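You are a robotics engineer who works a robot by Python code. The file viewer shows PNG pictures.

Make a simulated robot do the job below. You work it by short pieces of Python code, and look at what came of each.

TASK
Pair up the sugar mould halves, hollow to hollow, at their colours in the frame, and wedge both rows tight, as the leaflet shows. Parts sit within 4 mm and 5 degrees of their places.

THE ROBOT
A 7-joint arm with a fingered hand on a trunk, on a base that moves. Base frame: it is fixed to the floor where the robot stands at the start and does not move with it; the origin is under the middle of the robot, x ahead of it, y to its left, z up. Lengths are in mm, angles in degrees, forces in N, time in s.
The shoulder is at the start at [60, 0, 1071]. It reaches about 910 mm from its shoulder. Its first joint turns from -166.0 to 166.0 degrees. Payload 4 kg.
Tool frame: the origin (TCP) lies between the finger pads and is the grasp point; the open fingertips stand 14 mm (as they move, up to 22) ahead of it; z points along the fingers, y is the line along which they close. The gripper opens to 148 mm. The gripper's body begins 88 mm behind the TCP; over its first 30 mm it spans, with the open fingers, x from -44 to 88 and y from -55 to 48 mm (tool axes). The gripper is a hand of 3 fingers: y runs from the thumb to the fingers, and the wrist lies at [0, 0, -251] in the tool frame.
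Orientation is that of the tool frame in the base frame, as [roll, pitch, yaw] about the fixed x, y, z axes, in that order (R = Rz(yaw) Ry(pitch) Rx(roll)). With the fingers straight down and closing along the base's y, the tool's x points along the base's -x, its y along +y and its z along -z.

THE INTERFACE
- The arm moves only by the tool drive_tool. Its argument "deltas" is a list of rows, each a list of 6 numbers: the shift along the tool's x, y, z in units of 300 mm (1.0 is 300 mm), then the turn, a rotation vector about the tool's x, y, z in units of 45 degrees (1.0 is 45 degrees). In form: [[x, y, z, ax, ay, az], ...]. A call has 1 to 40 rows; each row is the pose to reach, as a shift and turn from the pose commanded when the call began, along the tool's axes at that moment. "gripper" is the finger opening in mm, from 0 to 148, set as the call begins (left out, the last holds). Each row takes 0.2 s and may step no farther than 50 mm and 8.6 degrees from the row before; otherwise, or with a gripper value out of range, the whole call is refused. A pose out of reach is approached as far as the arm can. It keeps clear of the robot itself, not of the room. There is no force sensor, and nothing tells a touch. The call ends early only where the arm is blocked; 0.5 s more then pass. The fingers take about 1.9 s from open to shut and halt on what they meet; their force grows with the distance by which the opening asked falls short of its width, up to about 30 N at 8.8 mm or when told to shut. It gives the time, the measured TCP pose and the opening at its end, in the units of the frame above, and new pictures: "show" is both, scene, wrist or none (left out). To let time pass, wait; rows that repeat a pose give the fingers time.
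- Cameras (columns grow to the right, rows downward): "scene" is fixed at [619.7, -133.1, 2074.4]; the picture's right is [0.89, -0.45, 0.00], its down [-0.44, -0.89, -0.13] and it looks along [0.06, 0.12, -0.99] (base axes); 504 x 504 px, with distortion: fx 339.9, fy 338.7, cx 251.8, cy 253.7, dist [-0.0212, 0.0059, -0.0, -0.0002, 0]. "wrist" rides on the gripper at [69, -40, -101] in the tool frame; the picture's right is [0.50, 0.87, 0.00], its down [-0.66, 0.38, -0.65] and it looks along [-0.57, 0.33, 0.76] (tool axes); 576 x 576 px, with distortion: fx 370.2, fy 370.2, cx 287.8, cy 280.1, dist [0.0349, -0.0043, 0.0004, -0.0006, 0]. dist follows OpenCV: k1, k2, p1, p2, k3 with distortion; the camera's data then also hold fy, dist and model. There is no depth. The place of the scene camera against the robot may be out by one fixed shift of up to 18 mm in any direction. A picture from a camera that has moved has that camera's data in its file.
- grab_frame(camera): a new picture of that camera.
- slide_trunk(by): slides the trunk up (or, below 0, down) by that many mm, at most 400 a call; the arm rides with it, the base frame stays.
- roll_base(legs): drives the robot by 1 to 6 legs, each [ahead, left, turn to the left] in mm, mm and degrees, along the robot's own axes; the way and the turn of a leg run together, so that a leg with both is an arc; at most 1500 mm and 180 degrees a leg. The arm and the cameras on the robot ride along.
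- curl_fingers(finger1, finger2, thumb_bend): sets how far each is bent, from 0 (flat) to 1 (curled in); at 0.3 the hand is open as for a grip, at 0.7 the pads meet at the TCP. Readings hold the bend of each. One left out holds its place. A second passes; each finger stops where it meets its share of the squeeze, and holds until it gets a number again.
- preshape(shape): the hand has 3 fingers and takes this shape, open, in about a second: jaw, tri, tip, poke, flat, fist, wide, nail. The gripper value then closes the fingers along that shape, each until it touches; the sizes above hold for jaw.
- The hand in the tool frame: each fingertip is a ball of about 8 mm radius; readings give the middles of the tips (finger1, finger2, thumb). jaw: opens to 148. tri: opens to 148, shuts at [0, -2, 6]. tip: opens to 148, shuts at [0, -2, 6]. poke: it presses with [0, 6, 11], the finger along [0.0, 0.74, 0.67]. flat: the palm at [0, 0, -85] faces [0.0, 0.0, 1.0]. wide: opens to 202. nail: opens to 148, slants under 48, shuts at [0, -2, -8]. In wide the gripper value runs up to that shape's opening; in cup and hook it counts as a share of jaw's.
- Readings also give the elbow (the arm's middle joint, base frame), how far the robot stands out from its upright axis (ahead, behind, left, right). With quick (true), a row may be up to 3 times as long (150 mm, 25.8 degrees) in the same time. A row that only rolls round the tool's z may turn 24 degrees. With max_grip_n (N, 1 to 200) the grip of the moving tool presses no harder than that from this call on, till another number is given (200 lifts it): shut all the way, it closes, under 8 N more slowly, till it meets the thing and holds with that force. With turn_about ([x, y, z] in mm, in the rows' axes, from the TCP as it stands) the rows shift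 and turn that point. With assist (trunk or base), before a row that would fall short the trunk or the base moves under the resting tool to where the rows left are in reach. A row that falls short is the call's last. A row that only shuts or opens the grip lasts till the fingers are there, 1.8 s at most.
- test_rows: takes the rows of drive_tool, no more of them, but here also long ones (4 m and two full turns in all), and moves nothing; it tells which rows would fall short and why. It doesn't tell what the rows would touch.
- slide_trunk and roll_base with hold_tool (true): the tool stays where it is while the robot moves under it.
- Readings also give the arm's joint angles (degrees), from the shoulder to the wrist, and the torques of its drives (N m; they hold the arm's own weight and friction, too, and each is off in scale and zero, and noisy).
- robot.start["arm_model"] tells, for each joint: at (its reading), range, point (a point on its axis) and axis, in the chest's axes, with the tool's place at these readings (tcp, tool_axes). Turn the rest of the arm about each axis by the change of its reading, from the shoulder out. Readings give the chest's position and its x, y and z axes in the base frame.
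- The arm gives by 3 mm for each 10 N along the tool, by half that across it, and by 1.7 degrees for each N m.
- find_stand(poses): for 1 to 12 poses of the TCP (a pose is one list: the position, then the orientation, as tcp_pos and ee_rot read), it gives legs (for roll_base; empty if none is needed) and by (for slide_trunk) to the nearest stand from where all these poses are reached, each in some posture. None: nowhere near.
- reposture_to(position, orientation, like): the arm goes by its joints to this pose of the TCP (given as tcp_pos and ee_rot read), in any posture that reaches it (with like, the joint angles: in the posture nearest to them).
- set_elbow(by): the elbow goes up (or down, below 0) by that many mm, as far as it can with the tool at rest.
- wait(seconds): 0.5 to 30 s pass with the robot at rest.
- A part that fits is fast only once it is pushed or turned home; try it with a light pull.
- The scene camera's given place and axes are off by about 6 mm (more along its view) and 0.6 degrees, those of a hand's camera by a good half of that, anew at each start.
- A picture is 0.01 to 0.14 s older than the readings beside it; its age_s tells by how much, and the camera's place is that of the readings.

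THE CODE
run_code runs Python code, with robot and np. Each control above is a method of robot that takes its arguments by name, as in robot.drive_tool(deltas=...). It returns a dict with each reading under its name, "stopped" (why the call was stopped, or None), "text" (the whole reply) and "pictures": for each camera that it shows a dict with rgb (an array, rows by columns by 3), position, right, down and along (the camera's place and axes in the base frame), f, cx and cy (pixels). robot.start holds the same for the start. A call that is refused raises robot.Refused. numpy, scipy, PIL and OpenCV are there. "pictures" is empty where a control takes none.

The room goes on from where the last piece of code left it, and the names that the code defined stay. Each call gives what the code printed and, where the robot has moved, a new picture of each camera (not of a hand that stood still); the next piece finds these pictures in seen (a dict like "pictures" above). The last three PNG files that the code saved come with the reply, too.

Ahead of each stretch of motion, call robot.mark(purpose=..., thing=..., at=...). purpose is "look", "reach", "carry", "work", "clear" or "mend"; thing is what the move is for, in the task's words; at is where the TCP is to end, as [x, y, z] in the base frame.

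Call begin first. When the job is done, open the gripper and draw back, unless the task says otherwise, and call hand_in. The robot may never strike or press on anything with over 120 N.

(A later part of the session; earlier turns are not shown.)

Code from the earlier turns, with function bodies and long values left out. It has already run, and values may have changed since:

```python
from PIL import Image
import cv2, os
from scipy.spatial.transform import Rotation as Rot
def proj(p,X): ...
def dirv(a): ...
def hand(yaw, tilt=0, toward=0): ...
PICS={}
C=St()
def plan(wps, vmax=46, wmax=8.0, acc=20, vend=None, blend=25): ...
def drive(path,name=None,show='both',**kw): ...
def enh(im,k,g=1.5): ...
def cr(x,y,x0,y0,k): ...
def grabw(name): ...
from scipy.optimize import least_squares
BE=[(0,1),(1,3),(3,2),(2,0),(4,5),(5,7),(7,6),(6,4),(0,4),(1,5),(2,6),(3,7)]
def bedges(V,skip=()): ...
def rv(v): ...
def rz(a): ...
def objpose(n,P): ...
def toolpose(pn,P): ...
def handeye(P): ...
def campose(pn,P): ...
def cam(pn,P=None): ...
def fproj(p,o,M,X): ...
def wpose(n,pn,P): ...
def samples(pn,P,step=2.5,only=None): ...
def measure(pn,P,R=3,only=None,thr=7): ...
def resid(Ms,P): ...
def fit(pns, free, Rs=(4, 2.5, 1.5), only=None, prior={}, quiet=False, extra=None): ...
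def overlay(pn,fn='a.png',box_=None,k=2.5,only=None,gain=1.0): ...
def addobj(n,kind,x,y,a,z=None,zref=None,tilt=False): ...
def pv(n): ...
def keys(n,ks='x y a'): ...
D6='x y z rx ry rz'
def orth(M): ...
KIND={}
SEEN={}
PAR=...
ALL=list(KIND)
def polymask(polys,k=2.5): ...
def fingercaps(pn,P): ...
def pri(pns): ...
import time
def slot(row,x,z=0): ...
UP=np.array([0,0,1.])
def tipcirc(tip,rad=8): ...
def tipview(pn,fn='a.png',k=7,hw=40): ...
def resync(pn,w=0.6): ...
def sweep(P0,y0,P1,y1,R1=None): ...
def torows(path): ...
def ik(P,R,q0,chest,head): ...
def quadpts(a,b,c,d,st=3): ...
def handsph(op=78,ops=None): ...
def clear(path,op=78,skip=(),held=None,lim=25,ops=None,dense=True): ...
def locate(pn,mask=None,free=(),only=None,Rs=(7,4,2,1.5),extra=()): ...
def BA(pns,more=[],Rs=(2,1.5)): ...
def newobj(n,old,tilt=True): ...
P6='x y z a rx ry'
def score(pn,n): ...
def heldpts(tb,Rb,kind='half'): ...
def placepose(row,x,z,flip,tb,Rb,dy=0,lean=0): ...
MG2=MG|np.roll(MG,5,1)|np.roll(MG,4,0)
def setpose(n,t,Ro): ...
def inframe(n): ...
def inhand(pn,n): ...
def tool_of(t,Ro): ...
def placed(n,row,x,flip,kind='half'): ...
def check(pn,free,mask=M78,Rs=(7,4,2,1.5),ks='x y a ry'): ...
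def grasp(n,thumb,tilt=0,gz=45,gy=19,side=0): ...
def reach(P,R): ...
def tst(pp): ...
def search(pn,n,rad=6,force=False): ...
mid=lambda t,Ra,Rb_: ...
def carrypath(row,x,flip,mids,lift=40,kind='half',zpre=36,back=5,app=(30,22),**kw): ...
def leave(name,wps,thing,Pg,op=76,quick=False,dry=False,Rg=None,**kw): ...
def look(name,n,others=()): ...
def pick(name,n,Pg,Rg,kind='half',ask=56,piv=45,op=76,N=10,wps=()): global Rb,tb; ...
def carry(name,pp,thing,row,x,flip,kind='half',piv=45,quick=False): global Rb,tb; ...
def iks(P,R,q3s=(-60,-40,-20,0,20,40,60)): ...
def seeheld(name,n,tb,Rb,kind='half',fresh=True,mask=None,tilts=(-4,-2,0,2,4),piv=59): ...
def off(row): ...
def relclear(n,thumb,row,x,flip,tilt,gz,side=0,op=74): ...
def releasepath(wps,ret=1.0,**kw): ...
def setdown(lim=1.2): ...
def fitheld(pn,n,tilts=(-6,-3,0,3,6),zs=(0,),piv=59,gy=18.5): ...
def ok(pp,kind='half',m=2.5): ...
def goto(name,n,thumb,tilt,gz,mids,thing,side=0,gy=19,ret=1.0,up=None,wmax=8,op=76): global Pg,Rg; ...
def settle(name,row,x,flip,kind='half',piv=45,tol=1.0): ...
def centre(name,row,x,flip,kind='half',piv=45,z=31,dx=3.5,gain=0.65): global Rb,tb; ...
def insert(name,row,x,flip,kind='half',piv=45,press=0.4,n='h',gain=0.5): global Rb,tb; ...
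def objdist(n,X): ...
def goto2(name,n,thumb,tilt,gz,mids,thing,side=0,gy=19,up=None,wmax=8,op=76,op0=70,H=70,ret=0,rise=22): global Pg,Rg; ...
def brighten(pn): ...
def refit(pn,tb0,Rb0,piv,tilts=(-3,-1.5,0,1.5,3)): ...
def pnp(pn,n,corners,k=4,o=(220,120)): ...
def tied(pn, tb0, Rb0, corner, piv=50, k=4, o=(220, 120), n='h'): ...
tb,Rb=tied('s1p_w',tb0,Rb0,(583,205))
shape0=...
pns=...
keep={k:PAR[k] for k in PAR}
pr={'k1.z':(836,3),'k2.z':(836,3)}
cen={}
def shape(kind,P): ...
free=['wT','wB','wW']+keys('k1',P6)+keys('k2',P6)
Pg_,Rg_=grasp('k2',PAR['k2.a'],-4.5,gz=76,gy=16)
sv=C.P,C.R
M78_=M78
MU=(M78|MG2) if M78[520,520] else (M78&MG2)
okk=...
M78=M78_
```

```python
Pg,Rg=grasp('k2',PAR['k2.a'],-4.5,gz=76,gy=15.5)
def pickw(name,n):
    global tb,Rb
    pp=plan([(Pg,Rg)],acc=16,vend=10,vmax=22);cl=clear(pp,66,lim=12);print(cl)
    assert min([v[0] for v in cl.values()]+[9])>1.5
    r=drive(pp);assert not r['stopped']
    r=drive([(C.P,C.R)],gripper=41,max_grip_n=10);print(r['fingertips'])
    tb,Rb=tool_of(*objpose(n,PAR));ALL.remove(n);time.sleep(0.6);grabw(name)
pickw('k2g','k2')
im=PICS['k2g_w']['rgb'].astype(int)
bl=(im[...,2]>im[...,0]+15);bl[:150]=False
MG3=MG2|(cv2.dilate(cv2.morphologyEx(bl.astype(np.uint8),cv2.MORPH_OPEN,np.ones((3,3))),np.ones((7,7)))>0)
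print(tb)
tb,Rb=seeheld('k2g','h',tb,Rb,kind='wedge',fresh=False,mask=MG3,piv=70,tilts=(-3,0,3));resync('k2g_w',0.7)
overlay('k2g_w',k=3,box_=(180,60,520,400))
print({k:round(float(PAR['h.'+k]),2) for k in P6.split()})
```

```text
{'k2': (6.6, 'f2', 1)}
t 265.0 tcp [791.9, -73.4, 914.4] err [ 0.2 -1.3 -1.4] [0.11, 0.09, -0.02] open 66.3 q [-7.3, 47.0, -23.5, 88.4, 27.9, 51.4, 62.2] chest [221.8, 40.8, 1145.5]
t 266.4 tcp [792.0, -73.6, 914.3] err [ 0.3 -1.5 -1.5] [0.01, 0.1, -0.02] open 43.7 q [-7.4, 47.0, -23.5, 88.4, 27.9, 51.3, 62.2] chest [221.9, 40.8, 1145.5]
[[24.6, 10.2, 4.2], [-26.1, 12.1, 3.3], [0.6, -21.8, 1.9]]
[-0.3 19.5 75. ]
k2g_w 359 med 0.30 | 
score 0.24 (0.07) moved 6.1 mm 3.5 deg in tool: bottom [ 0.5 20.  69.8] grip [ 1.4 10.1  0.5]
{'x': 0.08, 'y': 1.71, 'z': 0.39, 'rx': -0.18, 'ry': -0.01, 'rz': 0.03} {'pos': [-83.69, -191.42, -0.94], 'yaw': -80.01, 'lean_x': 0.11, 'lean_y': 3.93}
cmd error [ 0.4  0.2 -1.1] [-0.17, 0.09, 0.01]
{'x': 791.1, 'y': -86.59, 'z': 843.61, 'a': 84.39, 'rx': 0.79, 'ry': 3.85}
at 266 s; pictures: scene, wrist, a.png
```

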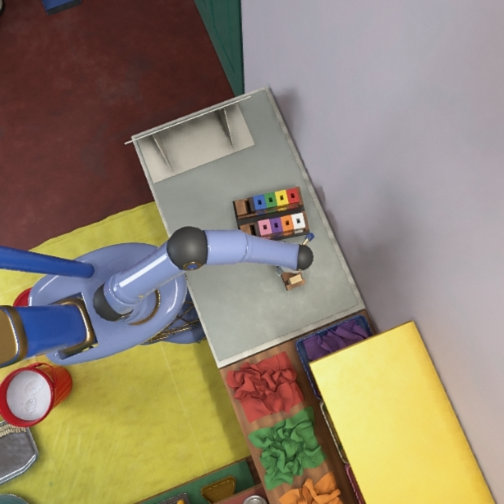

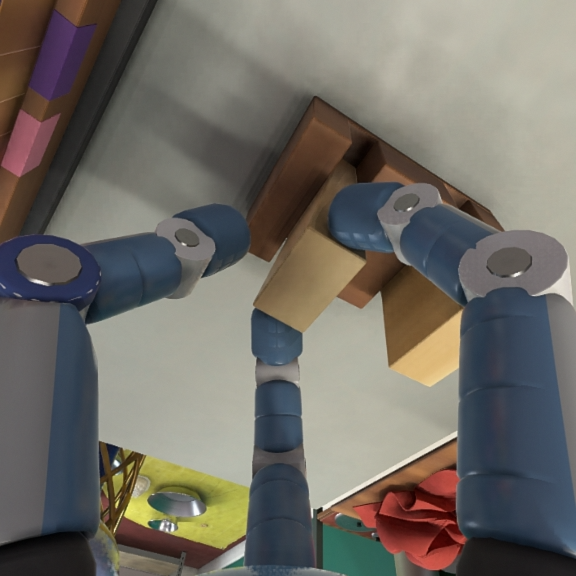

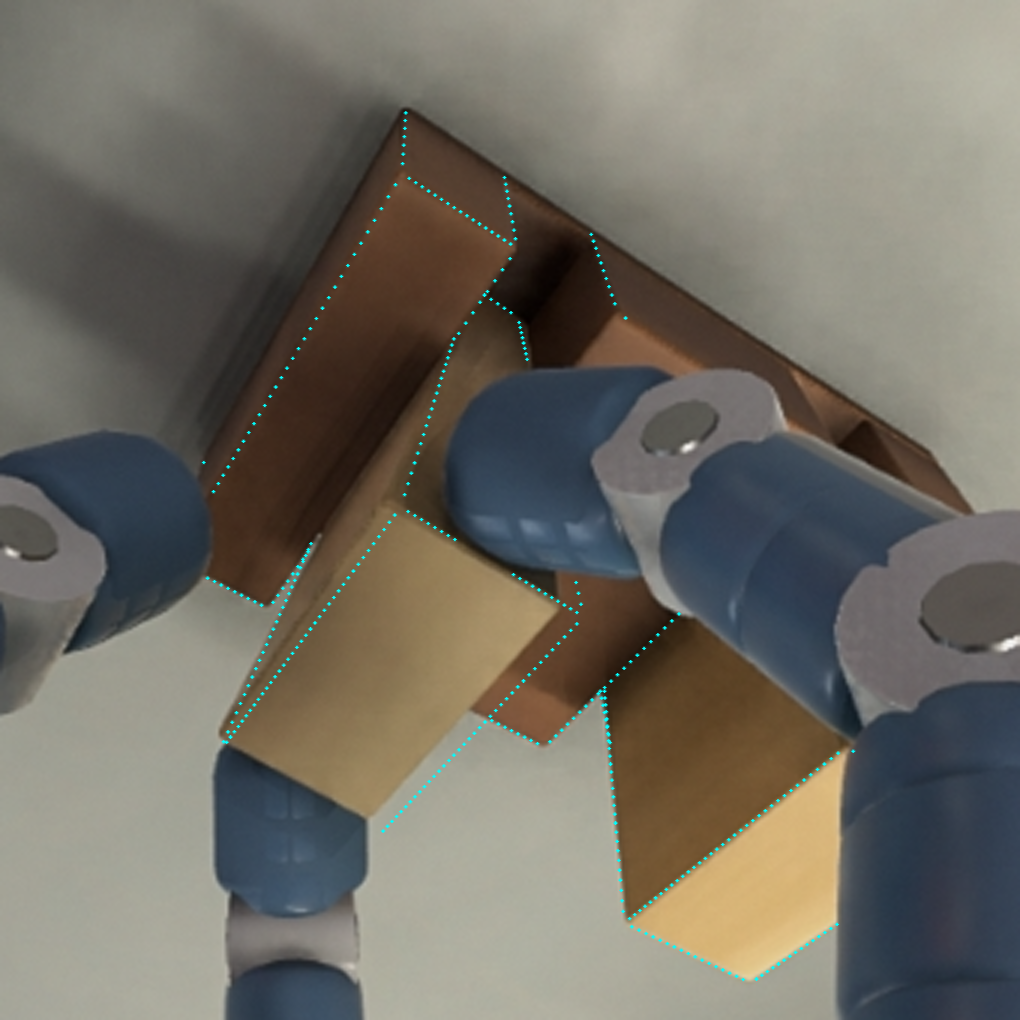

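```python
def cornerfit(pn,pts,o,k,tb0,Rb0,n='h',edges=True):
    T,R=toolpose(pn,PAR);setpose(n,T+R@tb0,R@Rb0);ks=keys(n,P6);c=cam(pn);V=shape(KIND[n],PAR)[0][0]
    m=np.array([cr(x,y,o[0],o[1],k) for x,y in pts.values()]);idx=list(pts)
    def f(x):
        PAR.update(zip(ks,x));t,Ro=objpose(n,PAR);return (proj(c,V[idx]@Ro.T+t)-m).ravel()
    s=least_squares(f,[PAR[q] for q in ks]);print('corner resid',f(s.x).round(1))
    if edges: fit([pn],ks,Rs=(2,1.5,1.5),only=[n],quiet=True)
    o_=inhand(pn,n);print('score',round(score(pn,n),2),'bottom',o_[0],'grip',o_[0]+o_[1]@[0,0,70],'axis',o_[1][:,2].round(3).tolist());C.good=True;return o_
V=shape('wedge',PAR)[0][0];t,Ro=objpose('k2',PAR);print([(i,((proj(cam('k2g_w'),v@Ro.T+t)-[180,60])*3).round()) for i,v in enumerate(V)])
```

```text
[(0, array([514., 308.])), (1, array([467., 278.])), (2, array([384., 488.])), (3, array([342., 464.])), (4, array([606., 616.])), (5, array([434., 521.])), (6, array([408., 823.])), (7, array([256., 751.]))]
at 266 s; pictures: none, as the robot has not moved
```

```python
tbk,Rbk=tool_of(*objpose('k2',PAR))
tb,Rb=cornerfit('k2g_w',{5:(390,501),4:(561,608),6:(370,820),7:(219,737),0:(521,322)},(180,60),3,tbk,Rbk)
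overlay('k2g_w',k=4,box_=(230,130,420,360))
print({k:round(float(PAR['h.'+k]),2) for k in P6.split()})
```

```text
corner resid [-0.6  0.2  0.8  0.1  0.2 -0.4 -0.3 -0.3 -0.1  0.2]
score 0.65 bottom [-0.6 23.2 73.8] grip [-0.6 10.5  4.9] axis [-0.0, -0.182, -0.983]
{'x': 789.73, 'y': -89.35, 'z': 839.38, 'a': 84.89, 'rx': 0.1, 'ry': 6.17}
at 266 s; pictures: a.png
```

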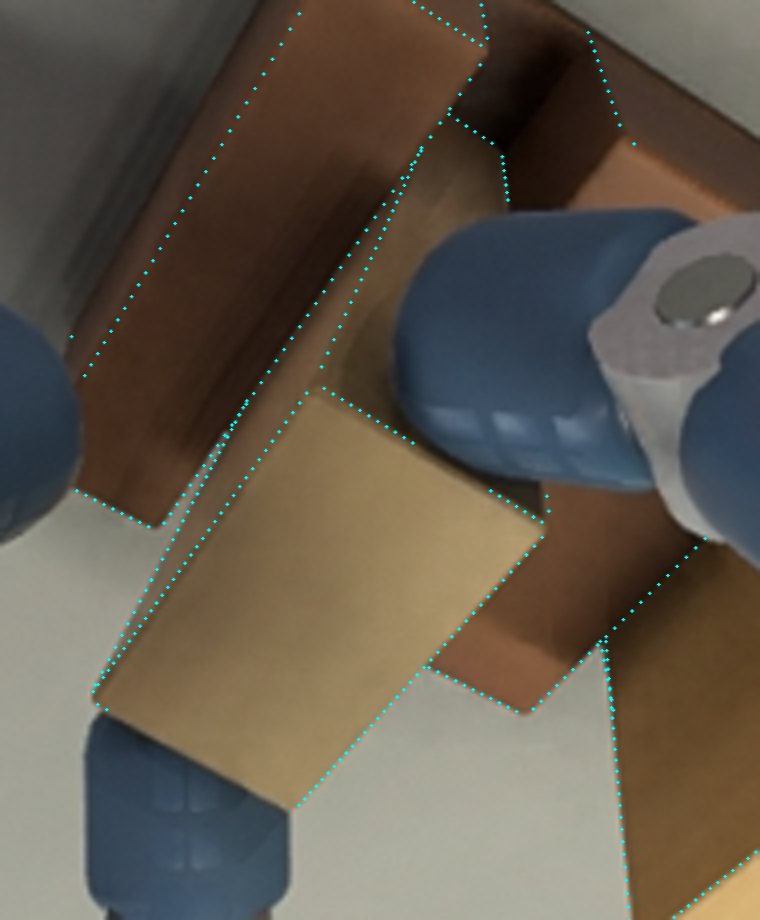

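```python
LEAN=-4.6
def fp(x,y,z): return np.array([PAR['F.x'],PAR['F.y'],PAR['F.z']+z])+rz(PAR['F.a'])@np.array([x,y,0])
Pp,Rp=placepose(1,-182.5,65,True,tb,Rb,lean=LEAN);print(Pp)
def viab(b,t): 
    R=mid(t,C.R,Rp);return (b-R@tb,R)
w=[(C.P+58*UP+2*dirv(84.8),C.R),viab(fp(-140,-120,92),0.4),viab(fp(-180,15,95),0.95),(Pp+16*UP,Rp),(Pp,Rp)]
pp=plan(w,vmax=44,vend=14,acc=14,blend=20)
print(len(pp),[reach(*x) for x in pp[::4]]);print(clear(pp,44,held=heldpts(tb,Rb,'wedge'),lim=25))
for p,R in pp: print((p+R@tb).round(1))
```

```text
[745.1 174.4 985.3]
14 [525, 505, 497, 515]
{'table': (10.0, 'held', 0), 'F': (15.0, 'held', 13), 'T': (1.4, 'held', 0), 'A7': (17.4, 'held', 13), 'B6': (22.2, 'held', 7), 'B7': (22.3, 'held', 7), 'SA': (6.5, 'held', 13)}
[789.7 -88.9 853.4]
[789.7 -87.9 880.7]
[783.7 -72.1 904.9]
[775.4 -51.6 914.4]
[767.1 -30.7 923.9]
[758.9  -9.5 933.4]
[756.1  14.1 936.9]
[756.1  38.9 937.4]
[755.9  64.  938. ]
[755.4  89.2 938.5]
[754.7 114.7 939. ]
[755.2 143.1 936.4]
[759.4 166.7 922.3]
[759.9 169.6 909.5]
at 266 s; pictures: none, as the robot has not moved
```

```python
tb0,Rb0=tb.copy(),Rb.copy()
robot.mark(purpose='carry',thing='wedge',at=placepose(1,-179.2,2,True,tb,Rb,lean=LEAN)[0].round().tolist())
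r=drive(pp);print(r['fingertips']);assert not r['stopped']
tb,Rb=seeheld('k2p','h',tb,Rb,kind='wedge',mask=MG3,piv=70,tilts=(-3,-1.5,0,1.5,3));resync('k2p_w',1.0)
overlay('k2p_w',k=4,box_=(200,100,460,380))
print([k for k in r]);print(r['text'])
```

```text
t 269.7 tcp [748.1, 175.0, 986.0] err [3.  0.6 0.7] [0.35, 0.22, 0.13] open 44.2 q [-26.2, 36.0, -8.0, 90.4, 9.4, 59.5, 24.5] chest [222.0, 40.9, 1145.1]
[[24.6, 10.2, 4.2], [-26.1, 12.1, 3.3], [0.6, -21.8, 1.9]]
k2p_w 1228 med 0.33 | 
score 0.71 (0.71) moved 1.3 mm 5.5 deg in tool: bottom [-0.3 16.8 75.5] grip [-1.5 10.6  5.8]
{'x': -0.91, 'y': 0.46, 'z': -1.13, 'rx': -0.11, 'ry': 0.08, 'rz': -0.06} {'pos': [-187.82, 49.09, 63.42], 'yaw': 0.15, 'lean_x': 1.14, 'lean_y': -1.17}
cmd error [ 2.1  1.1 -0.4] [0.24, 0.3, 0.08]
['stopped', 'text', 'time_s', 'tcp_pos', 'ee_rot', 'opening', 'shape', 'bend', 'fingertips', 'joint angles', 'joint torques', 'elbow', "joints allow a turn about the tool's z of", 'trunk travel left (down, up)', 'robot x, y, heading', 'stands out', 'chest position', 'chest axes', 'pictures']
time_s: 269.7
tcp_pos: [748.1, 175.0, 986.0]
ee_rot: [-173.8, -0.3, 74.3]
opening: 44.2
shape: jaw
bend: [0.6, 0.6, 0.59]
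fingertips: [[24.6, 10.2, 4.2], [-26.1, 12.1, 3.3], [0.6, -21.8, 1.9]]
joint angles: [-26.2, 36.0, -8.0, 90.4, 9.4, 59.5, 24.5]
joint torques: [-0.47, -17.41, -0.03, -5.6, 0.18, 0.16, 0.03]
elbow: [496.3, 111.2, 1392.7]
joints allow a turn about the tool's z of: [180.0, -250.0]
trunk travel left (down, up): [-578.0, 12.0]
robot x, y, heading: [221.6, 42.2, -5.6]
stands out: [588.0, 318.0, 326.0, 319.0]
chest position: [222.0, 40.9, 1145.1]
chest axes: [[0.9954, -0.0961, -0.0002], [0.0961, 0.9954, -0.0001], [0.0002, 0.0001, 1.0]]
at 270 s; pictures: scene, wrist, a.png
```

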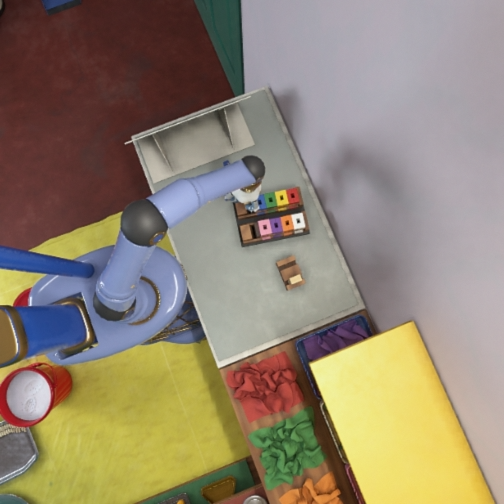

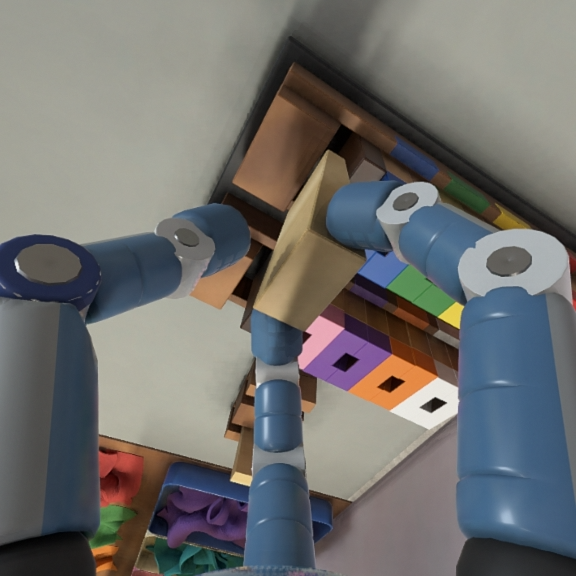

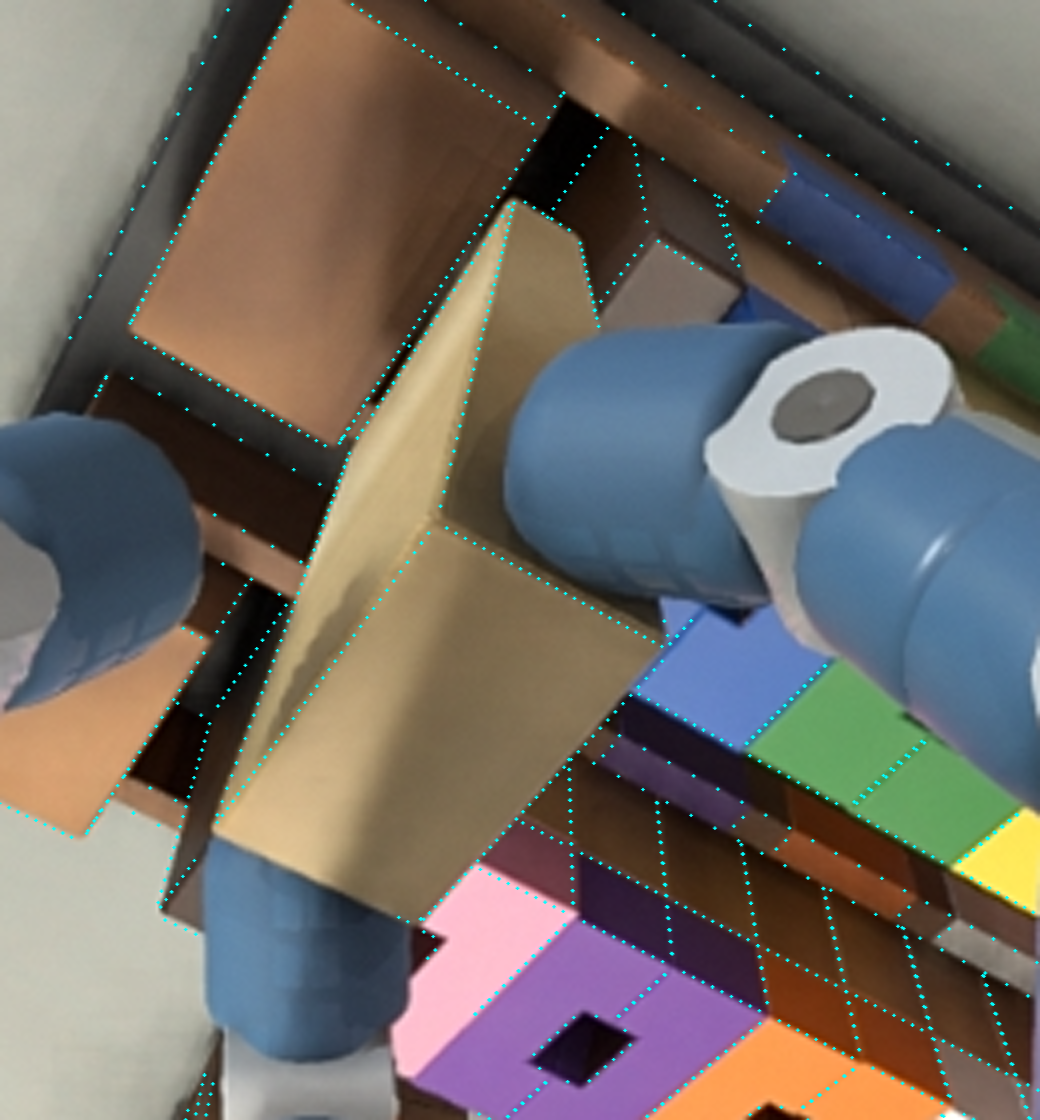

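```python
e,d=off(1);dy=0.3*e
pp=[placepose(1,x,z,True,tb,Rb,dy=dy,lean=l) for x,z,l in [(-185,61,-1.5),(-183.5,54,-3.5),(-182.5,43,LEAN),(-181.4,30,LEAN),(-180.5,18,LEAN),(-180,11,LEAN)]]
print(clear(pp,44,held=heldpts(tb,Rb,'wedge'),lim=10))
r=drive(pp);print(r['fingertips'],r['joint torques']);assert not r['stopped']
tb,Rb=seeheld('k2q','h',tb,Rb,kind='wedge',mask=MG3,piv=70,tilts=(-3,-1.5,0,1.5,3));resync('k2q_w',1.0)
overlay('k2q_w',k=4,box_=(200,100,460,380))
```

```text
{'F': (0.9, 'held', 5), 'SA': (0.2, 'held', 5)}
t 271.4 tcp [747.8, 173.7, 932.0] err [ 0.4 -1.8  0.8] [0.02, 0.19, -0.32] open 44.2 q [-29.2, 38.4, -9.1, 97.1, 7.1, 46.1, 27.9] chest [221.9, 40.9, 1145.1]
[[24.6, 10.2, 4.2], [-26.1, 12.1, 3.3], [0.6, -21.8, 1.9]] [0.03, -17.18, -0.3, -4.81, 0.03, 0.17, -0.04]
k2q_w 1371 med 0.28 | 
score 0.56 (0.56) moved 0.3 mm 1.3 deg in tool: bottom [-0.2 18.1 75.3] grip [-1.4 10.5  5.7]
{'x': -1.47, 'y': 0.45, 'z': -0.74, 'rx': -0.28, 'ry': -0.18, 'rz': -0.02} {'pos': [-179.29, 45.64, 11.34], 'yaw': -0.91, 'lean_x': -5.8, 'lean_y': 0.39}
cmd error [-1.1 -1.4  0.1] [-0.26, 0.01, -0.33]
at 271 s; pictures: scene, wrist, a.png
```

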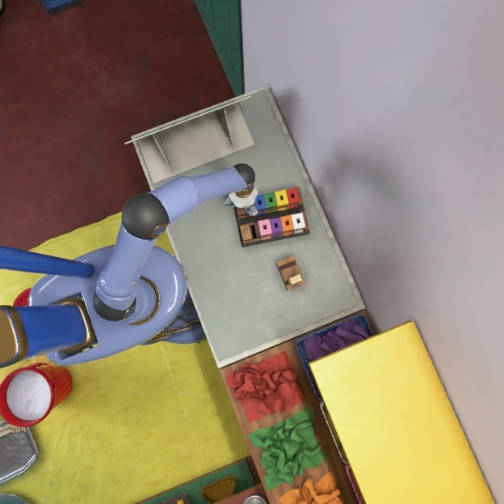

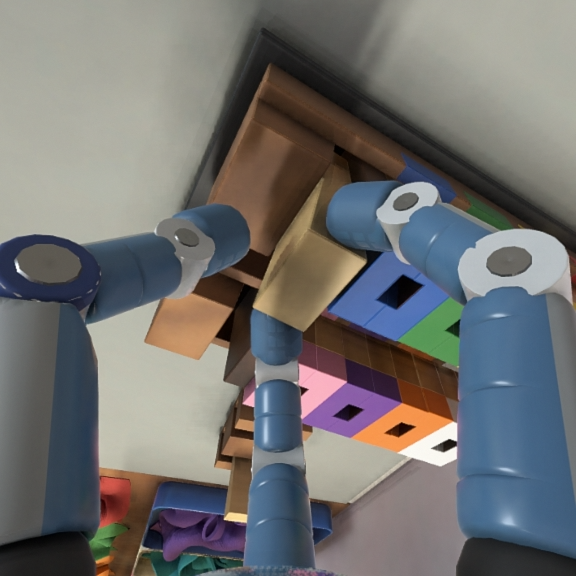

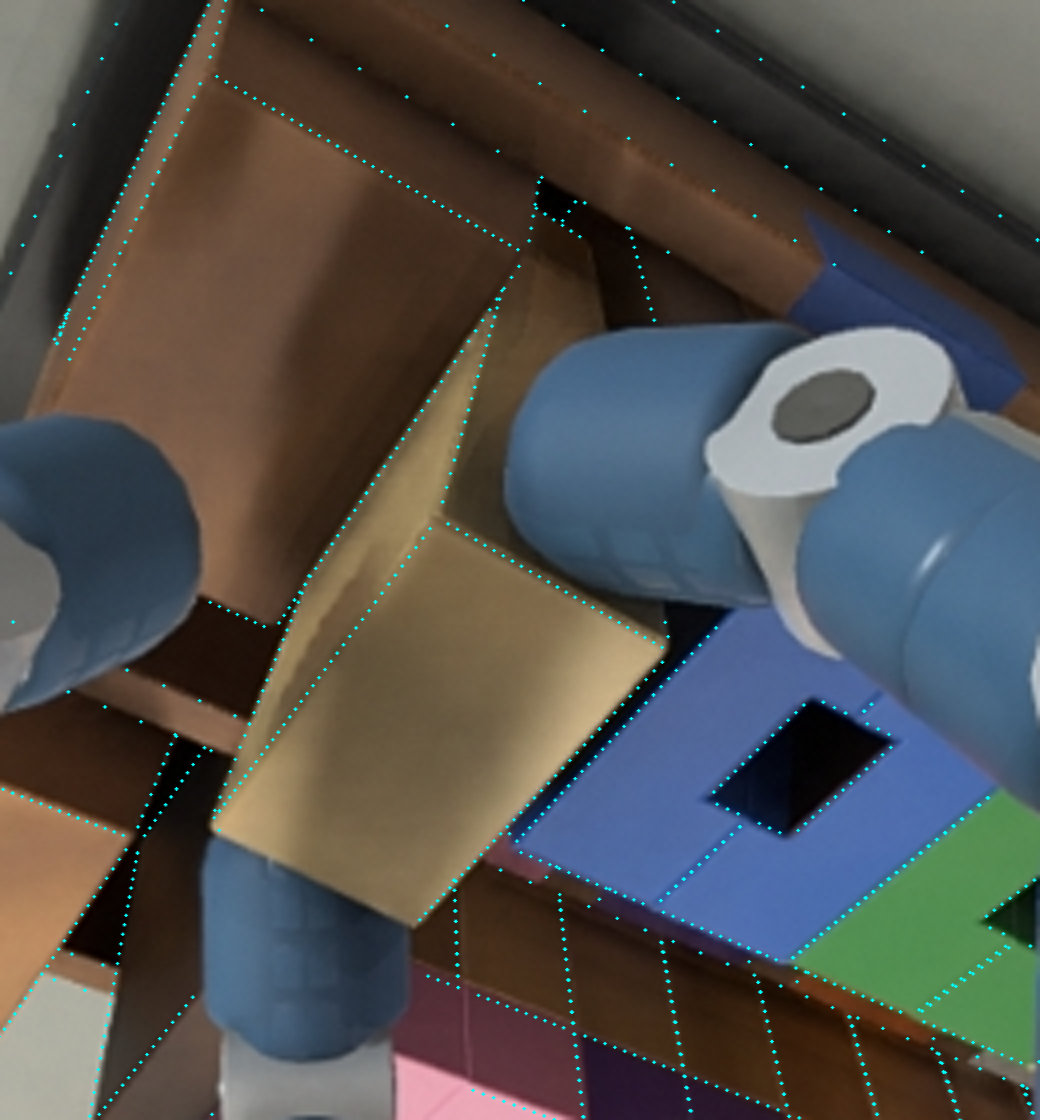

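```python
P0,R0=C.P.copy(),C.R.copy();EYf=dirv(PAR['F.a']+90);EXf=dirv(PAR['F.a'])
robot.mark(purpose='work',thing='wedge',at=(P0-10*UP).round().tolist())
R1=Rot.from_rotvec(np.radians(0.5)*UP).as_matrix()@R0
pp=[(P0+f*(1.0*EXf+0.9*EYf)-dz*UP,R1) for f,dz in [(0.6,3),(1,6),(1,9),(1,12),(1,14)]]
r=drive(pp);print(r['fingertips'],r['joint torques'])
tb,Rb=seeheld('k2d','h',tb,Rb,kind='wedge',mask=MG3,piv=70,tilts=(-1.5,0,1.5))
T,R=toolpose('k2d_w',PAR);print('seen - cmd',T-C.P)
overlay('k2d_w',k=4,box_=(200,100,460,380))
```

```text
t 272.8 tcp [747.5, 174.9, 922.1] err [-0.   0.2  4.8] [0.17, -0.2, -0.17] open 44.1 q [-29.1, 39.8, -8.8, 97.2, 7.1, 44.4, 27.5] chest [221.7, 40.6, 1145.2]
[[24.6, 10.2, 4.2], [-26.1, 12.1, 3.3], [0.6, -21.8, 1.9]] [-1.34, -12.85, 1.1, -2.5, 0.44, 0.56, -0.02]
k2d_w 1504 med 0.30 | 
score 0.64 (0.57) moved 4.9 mm 1.1 deg in tool: bottom [-0.2 17.5 70.6] grip [-0.4 10.8  0.9]
{'x': -0.2, 'y': -0.44, 'z': -3.17, 'rx': -0.23, 'ry': -0.08, 'rz': 0.2} {'pos': [-178.66, 46.58, 3.78], 'yaw': -0.24, 'lean_x': -5.31, 'lean_y': 1.02}
seen - cmd [-0.2 -0.3  1.7]
at 273 s; pictures: scene, wrist, a.png
```

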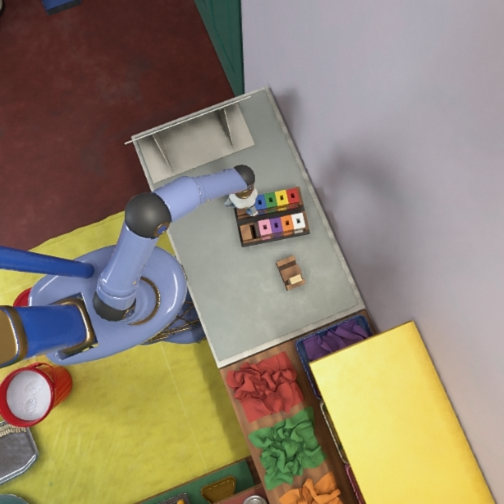

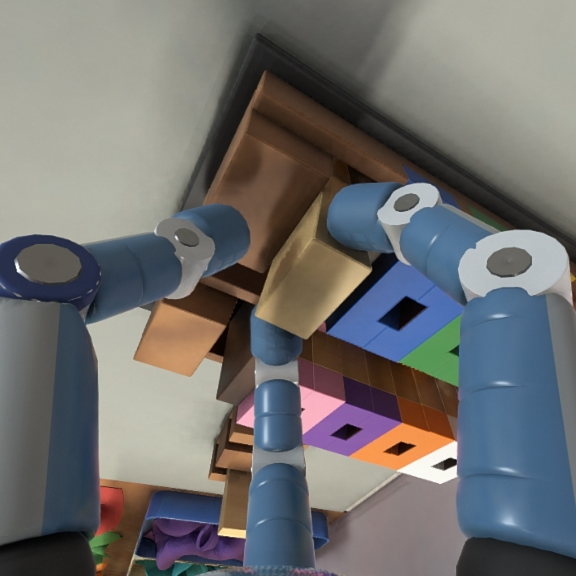

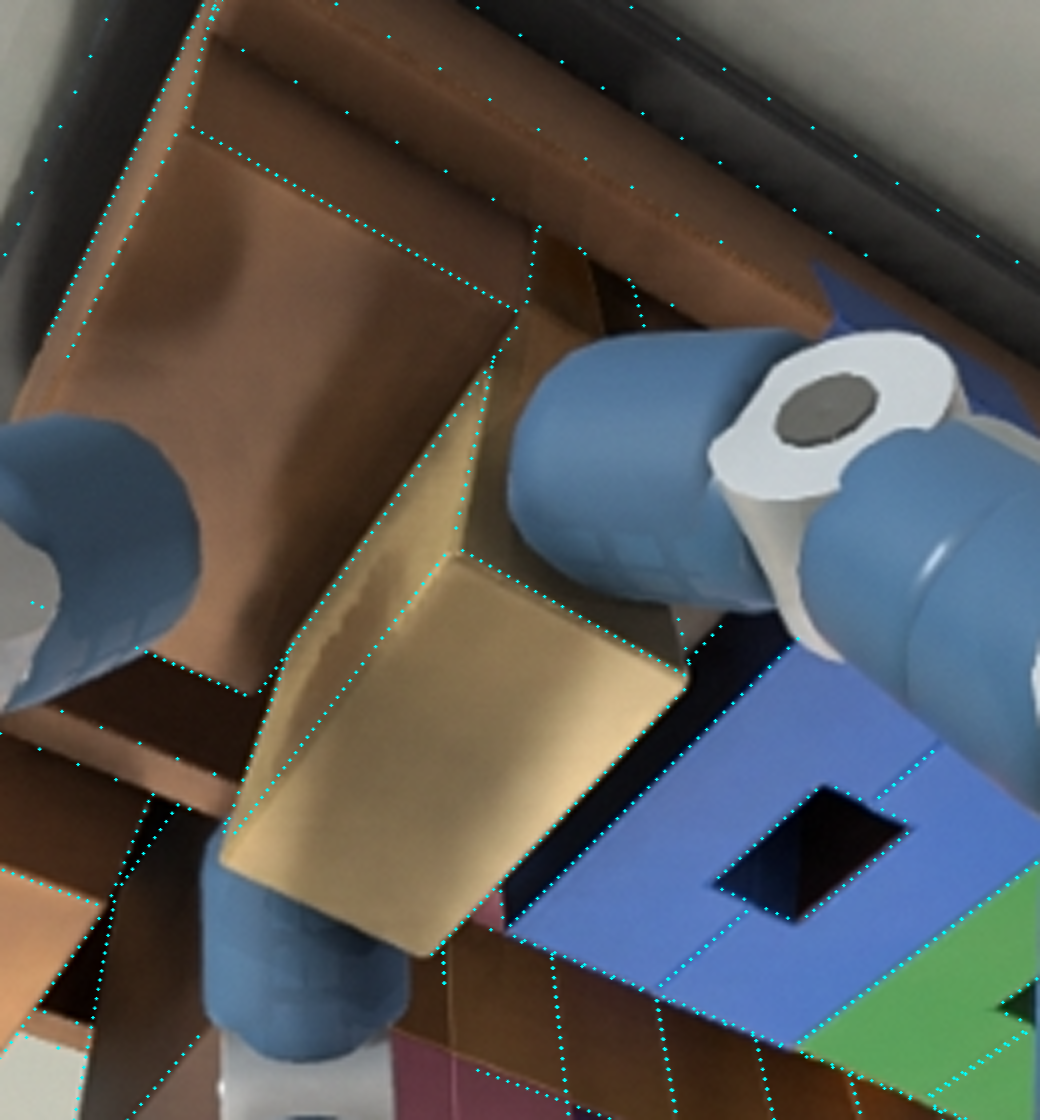

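```python
im=PICS['leaf_w']['rgb']
a=np.array(enh(im[128:215,315:437],11,1.9))[::-1,::-1]
Image.fromarray(np.ascontiguousarray(a)).save('a.png');print(a.shape)
a=np.array(enh(im[128:205,170:277],11,1.9))[::-1,::-1]
Image.fromarray(np.ascontiguousarray(a)).save('b.png')
```

```text
(957, 1342, 3)
at 273 s; pictures: a.png, b.png
```

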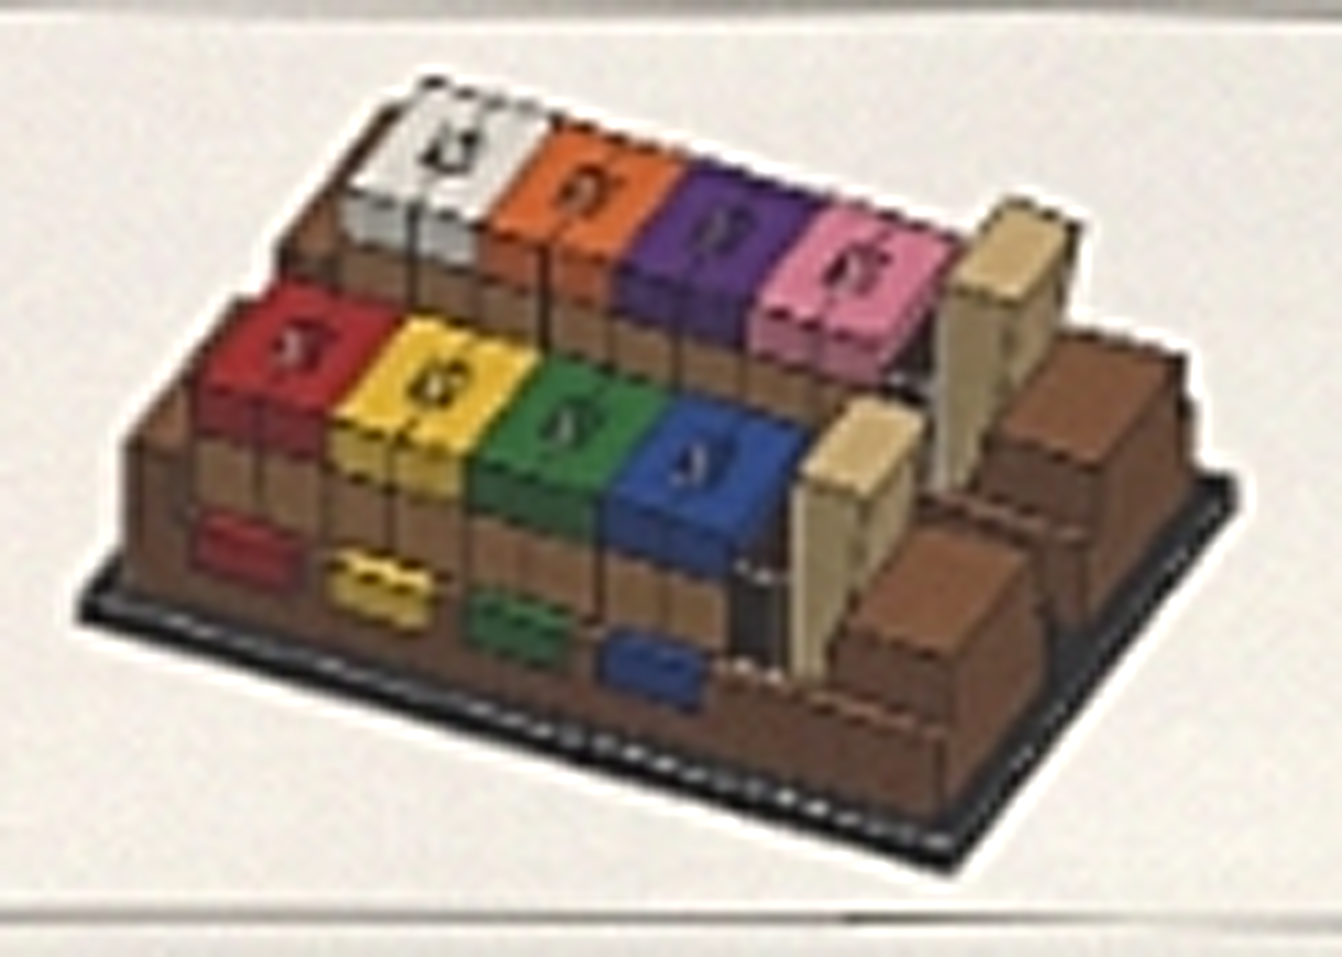

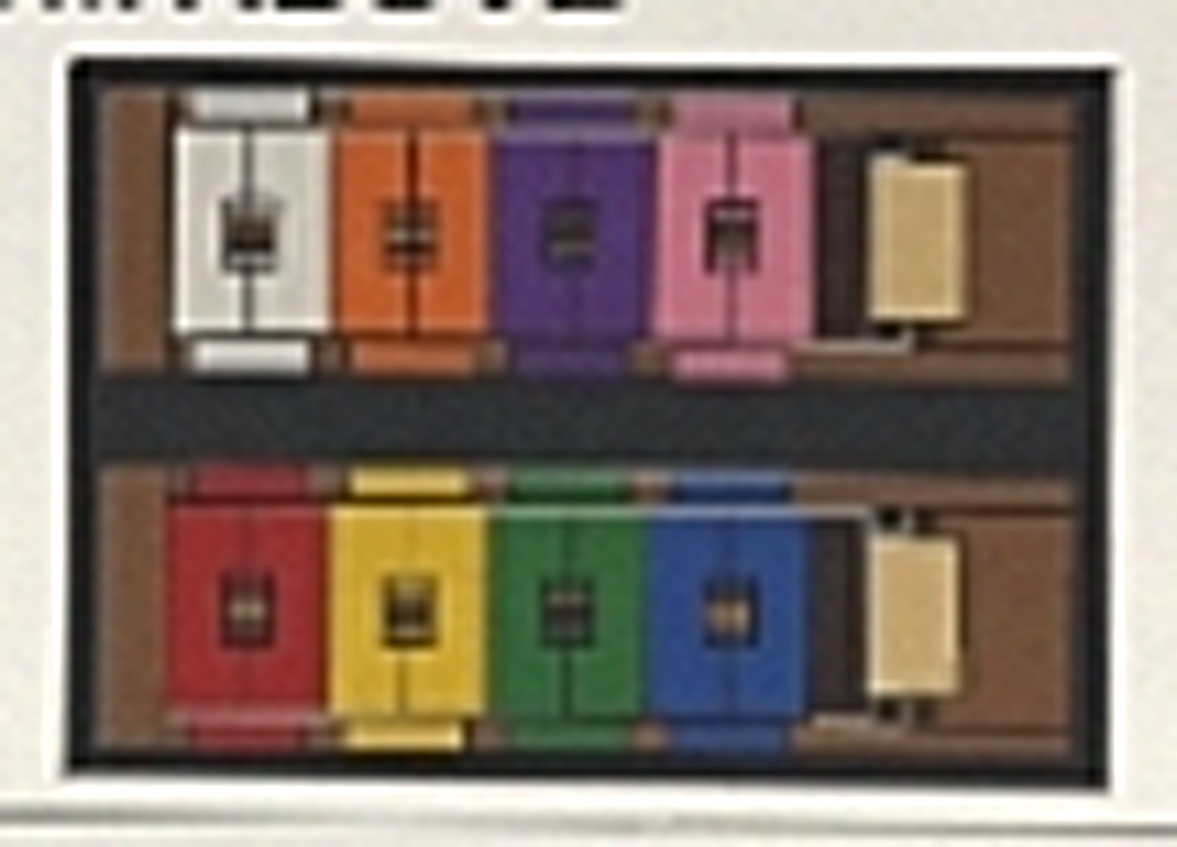

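```python
X=np.array([[0,73,70],[-160,73,70],[0,-73,70],[-160,-73,70],[0,-21,70],[-160,-21,70],[0,21,70],[24.5,90,-12],[-234.3,90,-12],[-225.7,-73.5,49.6],[-225.7,73.5,49.6],[15.6,82,49.2]])
U=np.array([[198,378],[733,522],[425,80],[960,235],[343,188],[882,342],[280,272],[80,622],[955,872],[1186,357],[952,648],[128,445]])
A_=np.linalg.lstsq(np.c_[X,np.ones(len(X))],U,rcond=None)[0];print(A_.round(2),(np.c_[X,np.ones(len(X))]@A_-U).round())
for y,u in [(67,(803,478)),(67,(868,495)),(27,(868,395)),(27,(925,410)),(-27,(945,280)),(-27,(1015,300)),(-67,(1012,202)),(-67,(1078,222))]:
    print(np.linalg.solve(A_[[0,2]].T,np.array(u)-A_[3]-y*A_[1]).round(1))
t,Ro=objpose('h',PAR);Ft,FR=objpose('F',PAR);print(((shape('wedge',PAR)[0][0]@Ro.T+t-Ft)@FR).round(1))
```

```text
[[ -3.4  -0.9]
 [ -1.6   2. ]
 [  0.1  -2.9]
 [306.3 433.2]] [[-2. -2.]
 [ 1.  5.]
 [-0.  4.]
 [ 3. -0.]
 [ 0. -0.]
 [-0. -3.]
 [-2. -0.]
 [ 2.  3.]
 [-2. -2.]
 [-2. -2.]
 [ 2.  2.]
 [ 0. -5.]]
[-177.3   88.5]
[-196.6   88.9]
[-177.9   89.7]
[-194.9   90. ]
[-175.6   91.3]
[-196.4   91.2]
[-176.9   91. ]
[-196.6   90.5]
[[-174.    66.4    3.9]
 [-183.1   66.4    3. ]
 [-174.2   26.7    4.5]
 [-183.3   26.8    3.7]
 [-174.8   67.8   84.1]
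 [-197.1   67.9   82. ]
 [-175.    28.1   84.8]
 [-197.4   28.2   82.7]]
at 273 s; pictures: none, as the robot has not moved
```

```python
keep2=dict(PAR)
def rowx(pn,names,ks='x y'):
    sv={k:PAR[k] for n in names for k in keys(n,P6) if k in PAR}
    for n in names:
        try:
            fit([pn],keys(n,ks),Rs=(2.5,1.5,1.5),only=[n],quiet=True);print(pn,n,inframe(n)['pos'],round(score(pn,n),2))
        except Exception as e: print(pn,n,'unseen')
    PAR.update(sv)
for pn in ['s1d_w','k2p_w','k2q_w','k2d_w']:
    rowx(pn,['A4','A5','A6','A7','B7'])
print([inframe(n)['pos'] for n in ['A4','A5','A6','A7','B7']])
```

```text
s1d_w A4 [-90.97, 46.87, 0.0] 0.8
s1d_w A5 [-110.8, 47.13, 0.0] 0.76
s1d_w A6 [-130.67, 46.54, 0.0] 0.66
s1d_w A7 [-149.79, 46.81, 0.0] 0.36
s1d_w B7 [-150.07, -46.22, 0.0] 0.71
k2p_w A4 [-90.19, 46.71, 0.0] 0.81
k2p_w A5 [-111.0, 47.09, 0.0] 0.94
k2p_w A6 [-130.85, 46.54, 0.0] 0.95
k2p_w A7 [-150.69, 47.59, 0.0] 0.3
k2p_w B7 [-149.8, -49.5, 0.0] 0.21
k2q_w A4 [-90.9, 46.69, 0.0] 0.55
k2q_w A5 [-110.65, 47.08, 0.0] 0.85
k2q_w A6 [-130.53, 46.57, 0.0] 0.73
k2q_w A7 [-150.44, 46.86, 0.0] 0.84
k2q_w B7 [-150.57, -45.64, 0.0] 0.54
k2d_w A4 [-88.61, 46.57, 0.0] 0.45
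k2d_w A5 [-110.7, 46.89, 0.0] 0.78
k2d_w A6 [-130.56, 46.44, 0.0] 0.68
k2d_w A7 [-150.35, 46.75, 0.0] 0.83
k2d_w B7 [-150.6, -45.77, 0.0] 0.85
[[-90.4, 46.97, 0.0], [-110.8, 46.97, 0.0], [-130.6, 46.97, 0.0], [-150.5, 46.97, 0.0], [-150.5, -46.97, 0.0]]
at 273 s; pictures: none, as the robot has not moved
```

```python
from PIL import ImageDraw
base=np.ascontiguousarray(np.array(enh(im[128:215,315:437],11,1.9))[::-1,::-1])
def wedgeV(row,z,x=-179.0,lean=-4.6): return shape('wedge',PAR)[0][0]@rv([0,lean,0]).T+[x,row*47,z]
def boxV(x0,x1,y0,y1,z0,z1): return np.array([[x,y,z] for z in(z0,z1) for y in(y0,y1) for x in(x0,x1)],float)
def drawV(d,V,col):
    u=np.c_[V,np.ones(8)]@A_
    for i,j in BE: d.line([tuple(u[i]),tuple(u[j])],fill=col,width=1)
I=Image.fromarray(base);d=ImageDraw.Draw(I)
for row in(1,-1):
    for i in range(4): drawV(d,boxV(-40*i-40,-40*i,row*47-26,row*47+26,53.4,70),(0,255,255))
    drawV(d,boxV(-174,-160,row*47-25.4,row*47+25.4,28,60),(255,255,0))
    drawV(d,boxV(-225.7,-191.8,row*47-26.5,row*47+26.5,49.5,49.6),(0,255,255))
drawV(d,wedgeV(1,4),(255,0,0));drawV(d,wedgeV(-1,11),(255,0,0))
I.save('a.png')
print([pn for pn in PICS if pn in('b1_w','s_w','leaf_w','v1_w')], PICS['leaf_w'].keys())
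```

```text
['s_w', 'b1_w', 'leaf_w', 'v1_w'] dict_keys(['position', 'right', 'down', 'along', 'f', 'cx', 'cy', 'fy', 'dist', 'model', 'age_s', 'rgb', 'tcp', 'rot', 'cmd'])
at 273 s; pictures: a.png
```

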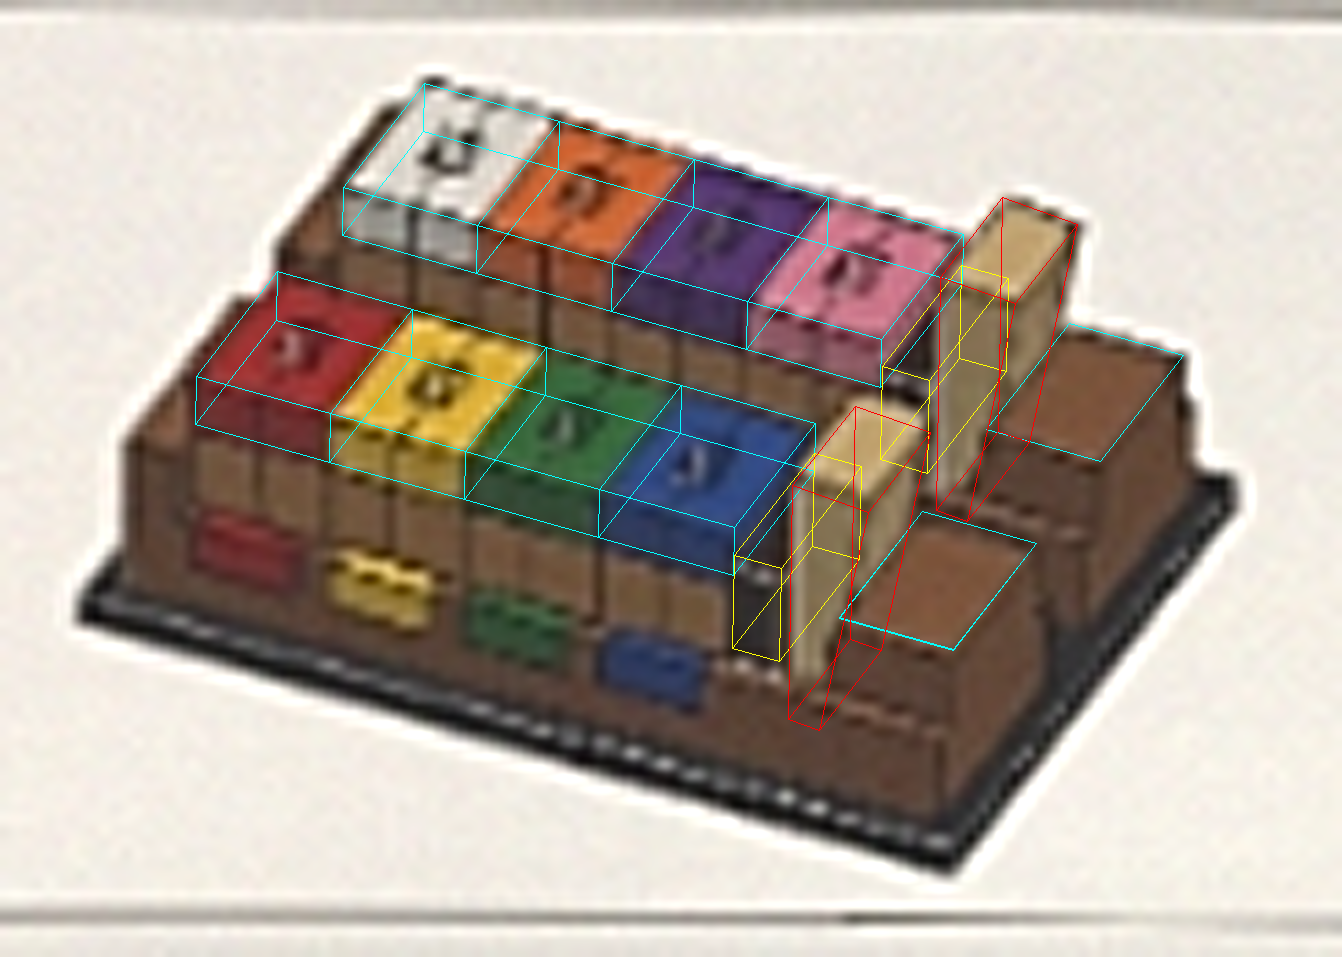

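```python
def regwedge(n):
    t,Ro=objpose('h',PAR);KIND[n]='wedge';setpose(n,t,Ro)
    if n not in ALL: ALL.append(n)
regwedge('WA')
def wtop(n):
    t,Ro=objpose(n,PAR);return t+Ro@[0,0,PAR['wH']]
def presshome(n,name,depth=9):
    global Rpr,Pc
    top=wtop(n);Rpr=hand(PAR['F.a']+90,4.6,PAR['F.a']);Pc=top-Rpr@[0,-1,14]
    P0,R0=C.P.copy(),C.R.copy();h=Pc[2]+5-P0[2]
    robot.mark(purpose='work',thing='wedge',at=Pc.round().tolist())
    r=drive([(P0+2*UP,R0),(P0+8*UP,R0),(P0+(h-8)*UP,mid(.3,R0,Rpr)),(P0+h*UP,mid(.6,R0,Rpr))],gripper=56);assert not r['stopped']
    ax=Rpr[:,2];Pu=Pc-5*ax;P1=C.P.copy()
    pp=[(P1+(Pu-P1)*f,mid(f,C.R,Rpr)) for f in(.25,.55,.85,1)]+[(Pc+d*ax,Rpr) for d in(-2,1,4,depth-2,depth)]
    r=drive(pp,name,gripper=0,max_grip_n=200);print(r['fingertips'],r['joint torques']);return r
r=presshome('WA','k2h')
```

```text
t 274.1 tcp [747.9, 177.8, 948.0] err [0.4 3.1 1. ] [0.44, -0.25, -0.21] open 55.8 q [-30.6, 35.1, -9.8, 100.2, 6.1, 43.0, 28.7] chest [222.0, 41.0, 1145.1]
t 276.4 tcp [757.5, 171.7, 938.5] err [0.2 0.3 5.5] [-0.05, -0.19, 0.18] open 4.9 q [-30.7, 36.4, -10.2, 100.0, 5.3, 40.0, 28.5] chest [221.4, 39.9, 1145.2]
[[7.4, 4.3, 6.3], [-9.2, 5.3, 5.2], [0.2, -12.0, 6.4]] [-1.13, -12.39, 0.57, -3.51, 0.31, 0.02, 0.03]
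at 276 s; pictures: scene, wrist
```

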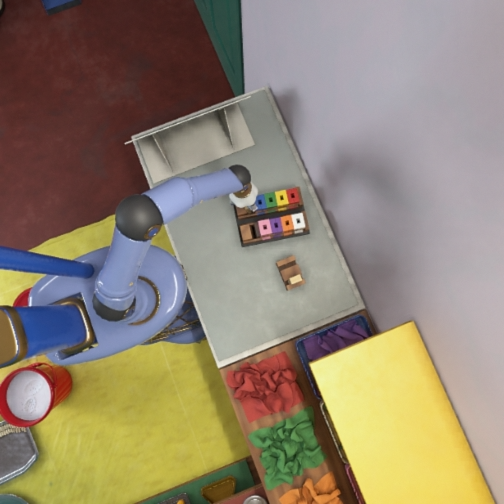

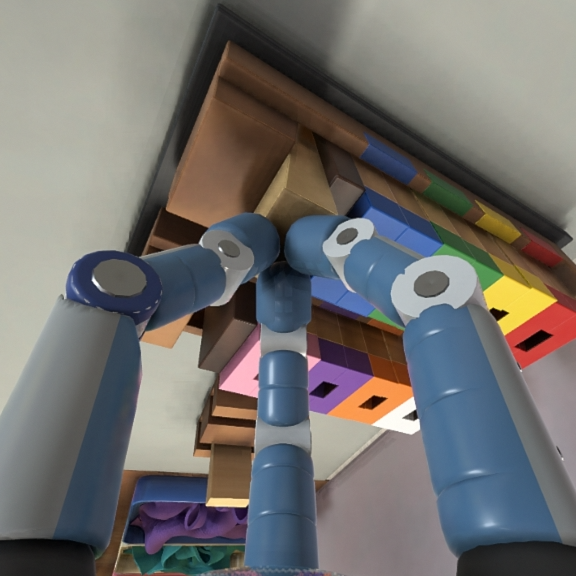

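```python
MS=np.zeros((576,576),np.uint8)
for poly in [[(0,576),(0,405),(58,292),(70,258),(105,243),(150,252),(198,236),(215,218),(255,208),(283,226),(300,212),(345,212),(372,218),(420,252),(468,262),(482,295),(576,490),(576,576),(440,576),(398,330),(345,288),(315,280),(316,576),(240,576),(254,275),(235,298),(150,335),(105,576)]]:
    cv2.fillPoly(MS,[np.array(poly,np.int32)],1)
MS=cv2.dilate(MS,np.ones((5,5)))>0
def seew(name,n,mask,ks='x y z ry',fresh=True):
    pn=name+'_w'
    if fresh: grabw(name)
    PICS[pn]['mask']=mask;SEEN[pn]=list(ALL)
    for k in D6.split(): PAR[pn+'.'+k]=0.
    pr={k:(0,v[1]*1.5) for k,v in pri([pn]).items()}
    fit([pn],keys(pn,D6),Rs=(8,4,2,1.5),prior=pr,only=[m for m in ALL if m!=n])
    fit([pn],keys(n,ks),Rs=(5,3,2,1.5),only=[n],quiet=True,prior={n+'.ry':(PAR[n+'.ry'],0.5)})
    T,R=toolpose(pn,PAR);print(n,round(score(pn,n),2),inframe(n),'top',round(wtop(n)[2]-PAR['F.z'],2),'seen tcp',T,'cmd',C.P)
seew('k2h2','WA',MS);overlay('k2h2_w',k=4,box_=(180,60,460,340))
```

```text
k2h2_w 1823 med 0.27 | 
WA 0.42 {'pos': [-178.07, 47.97, 4.9], 'yaw': -0.24, 'lean_x': -5.88, 'lean_y': 1.02} top 84.46 seen tcp [757.6 172.5 937.6] cmd [757.3 171.4 933. ]
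at 276 s; pictures: a.png
```

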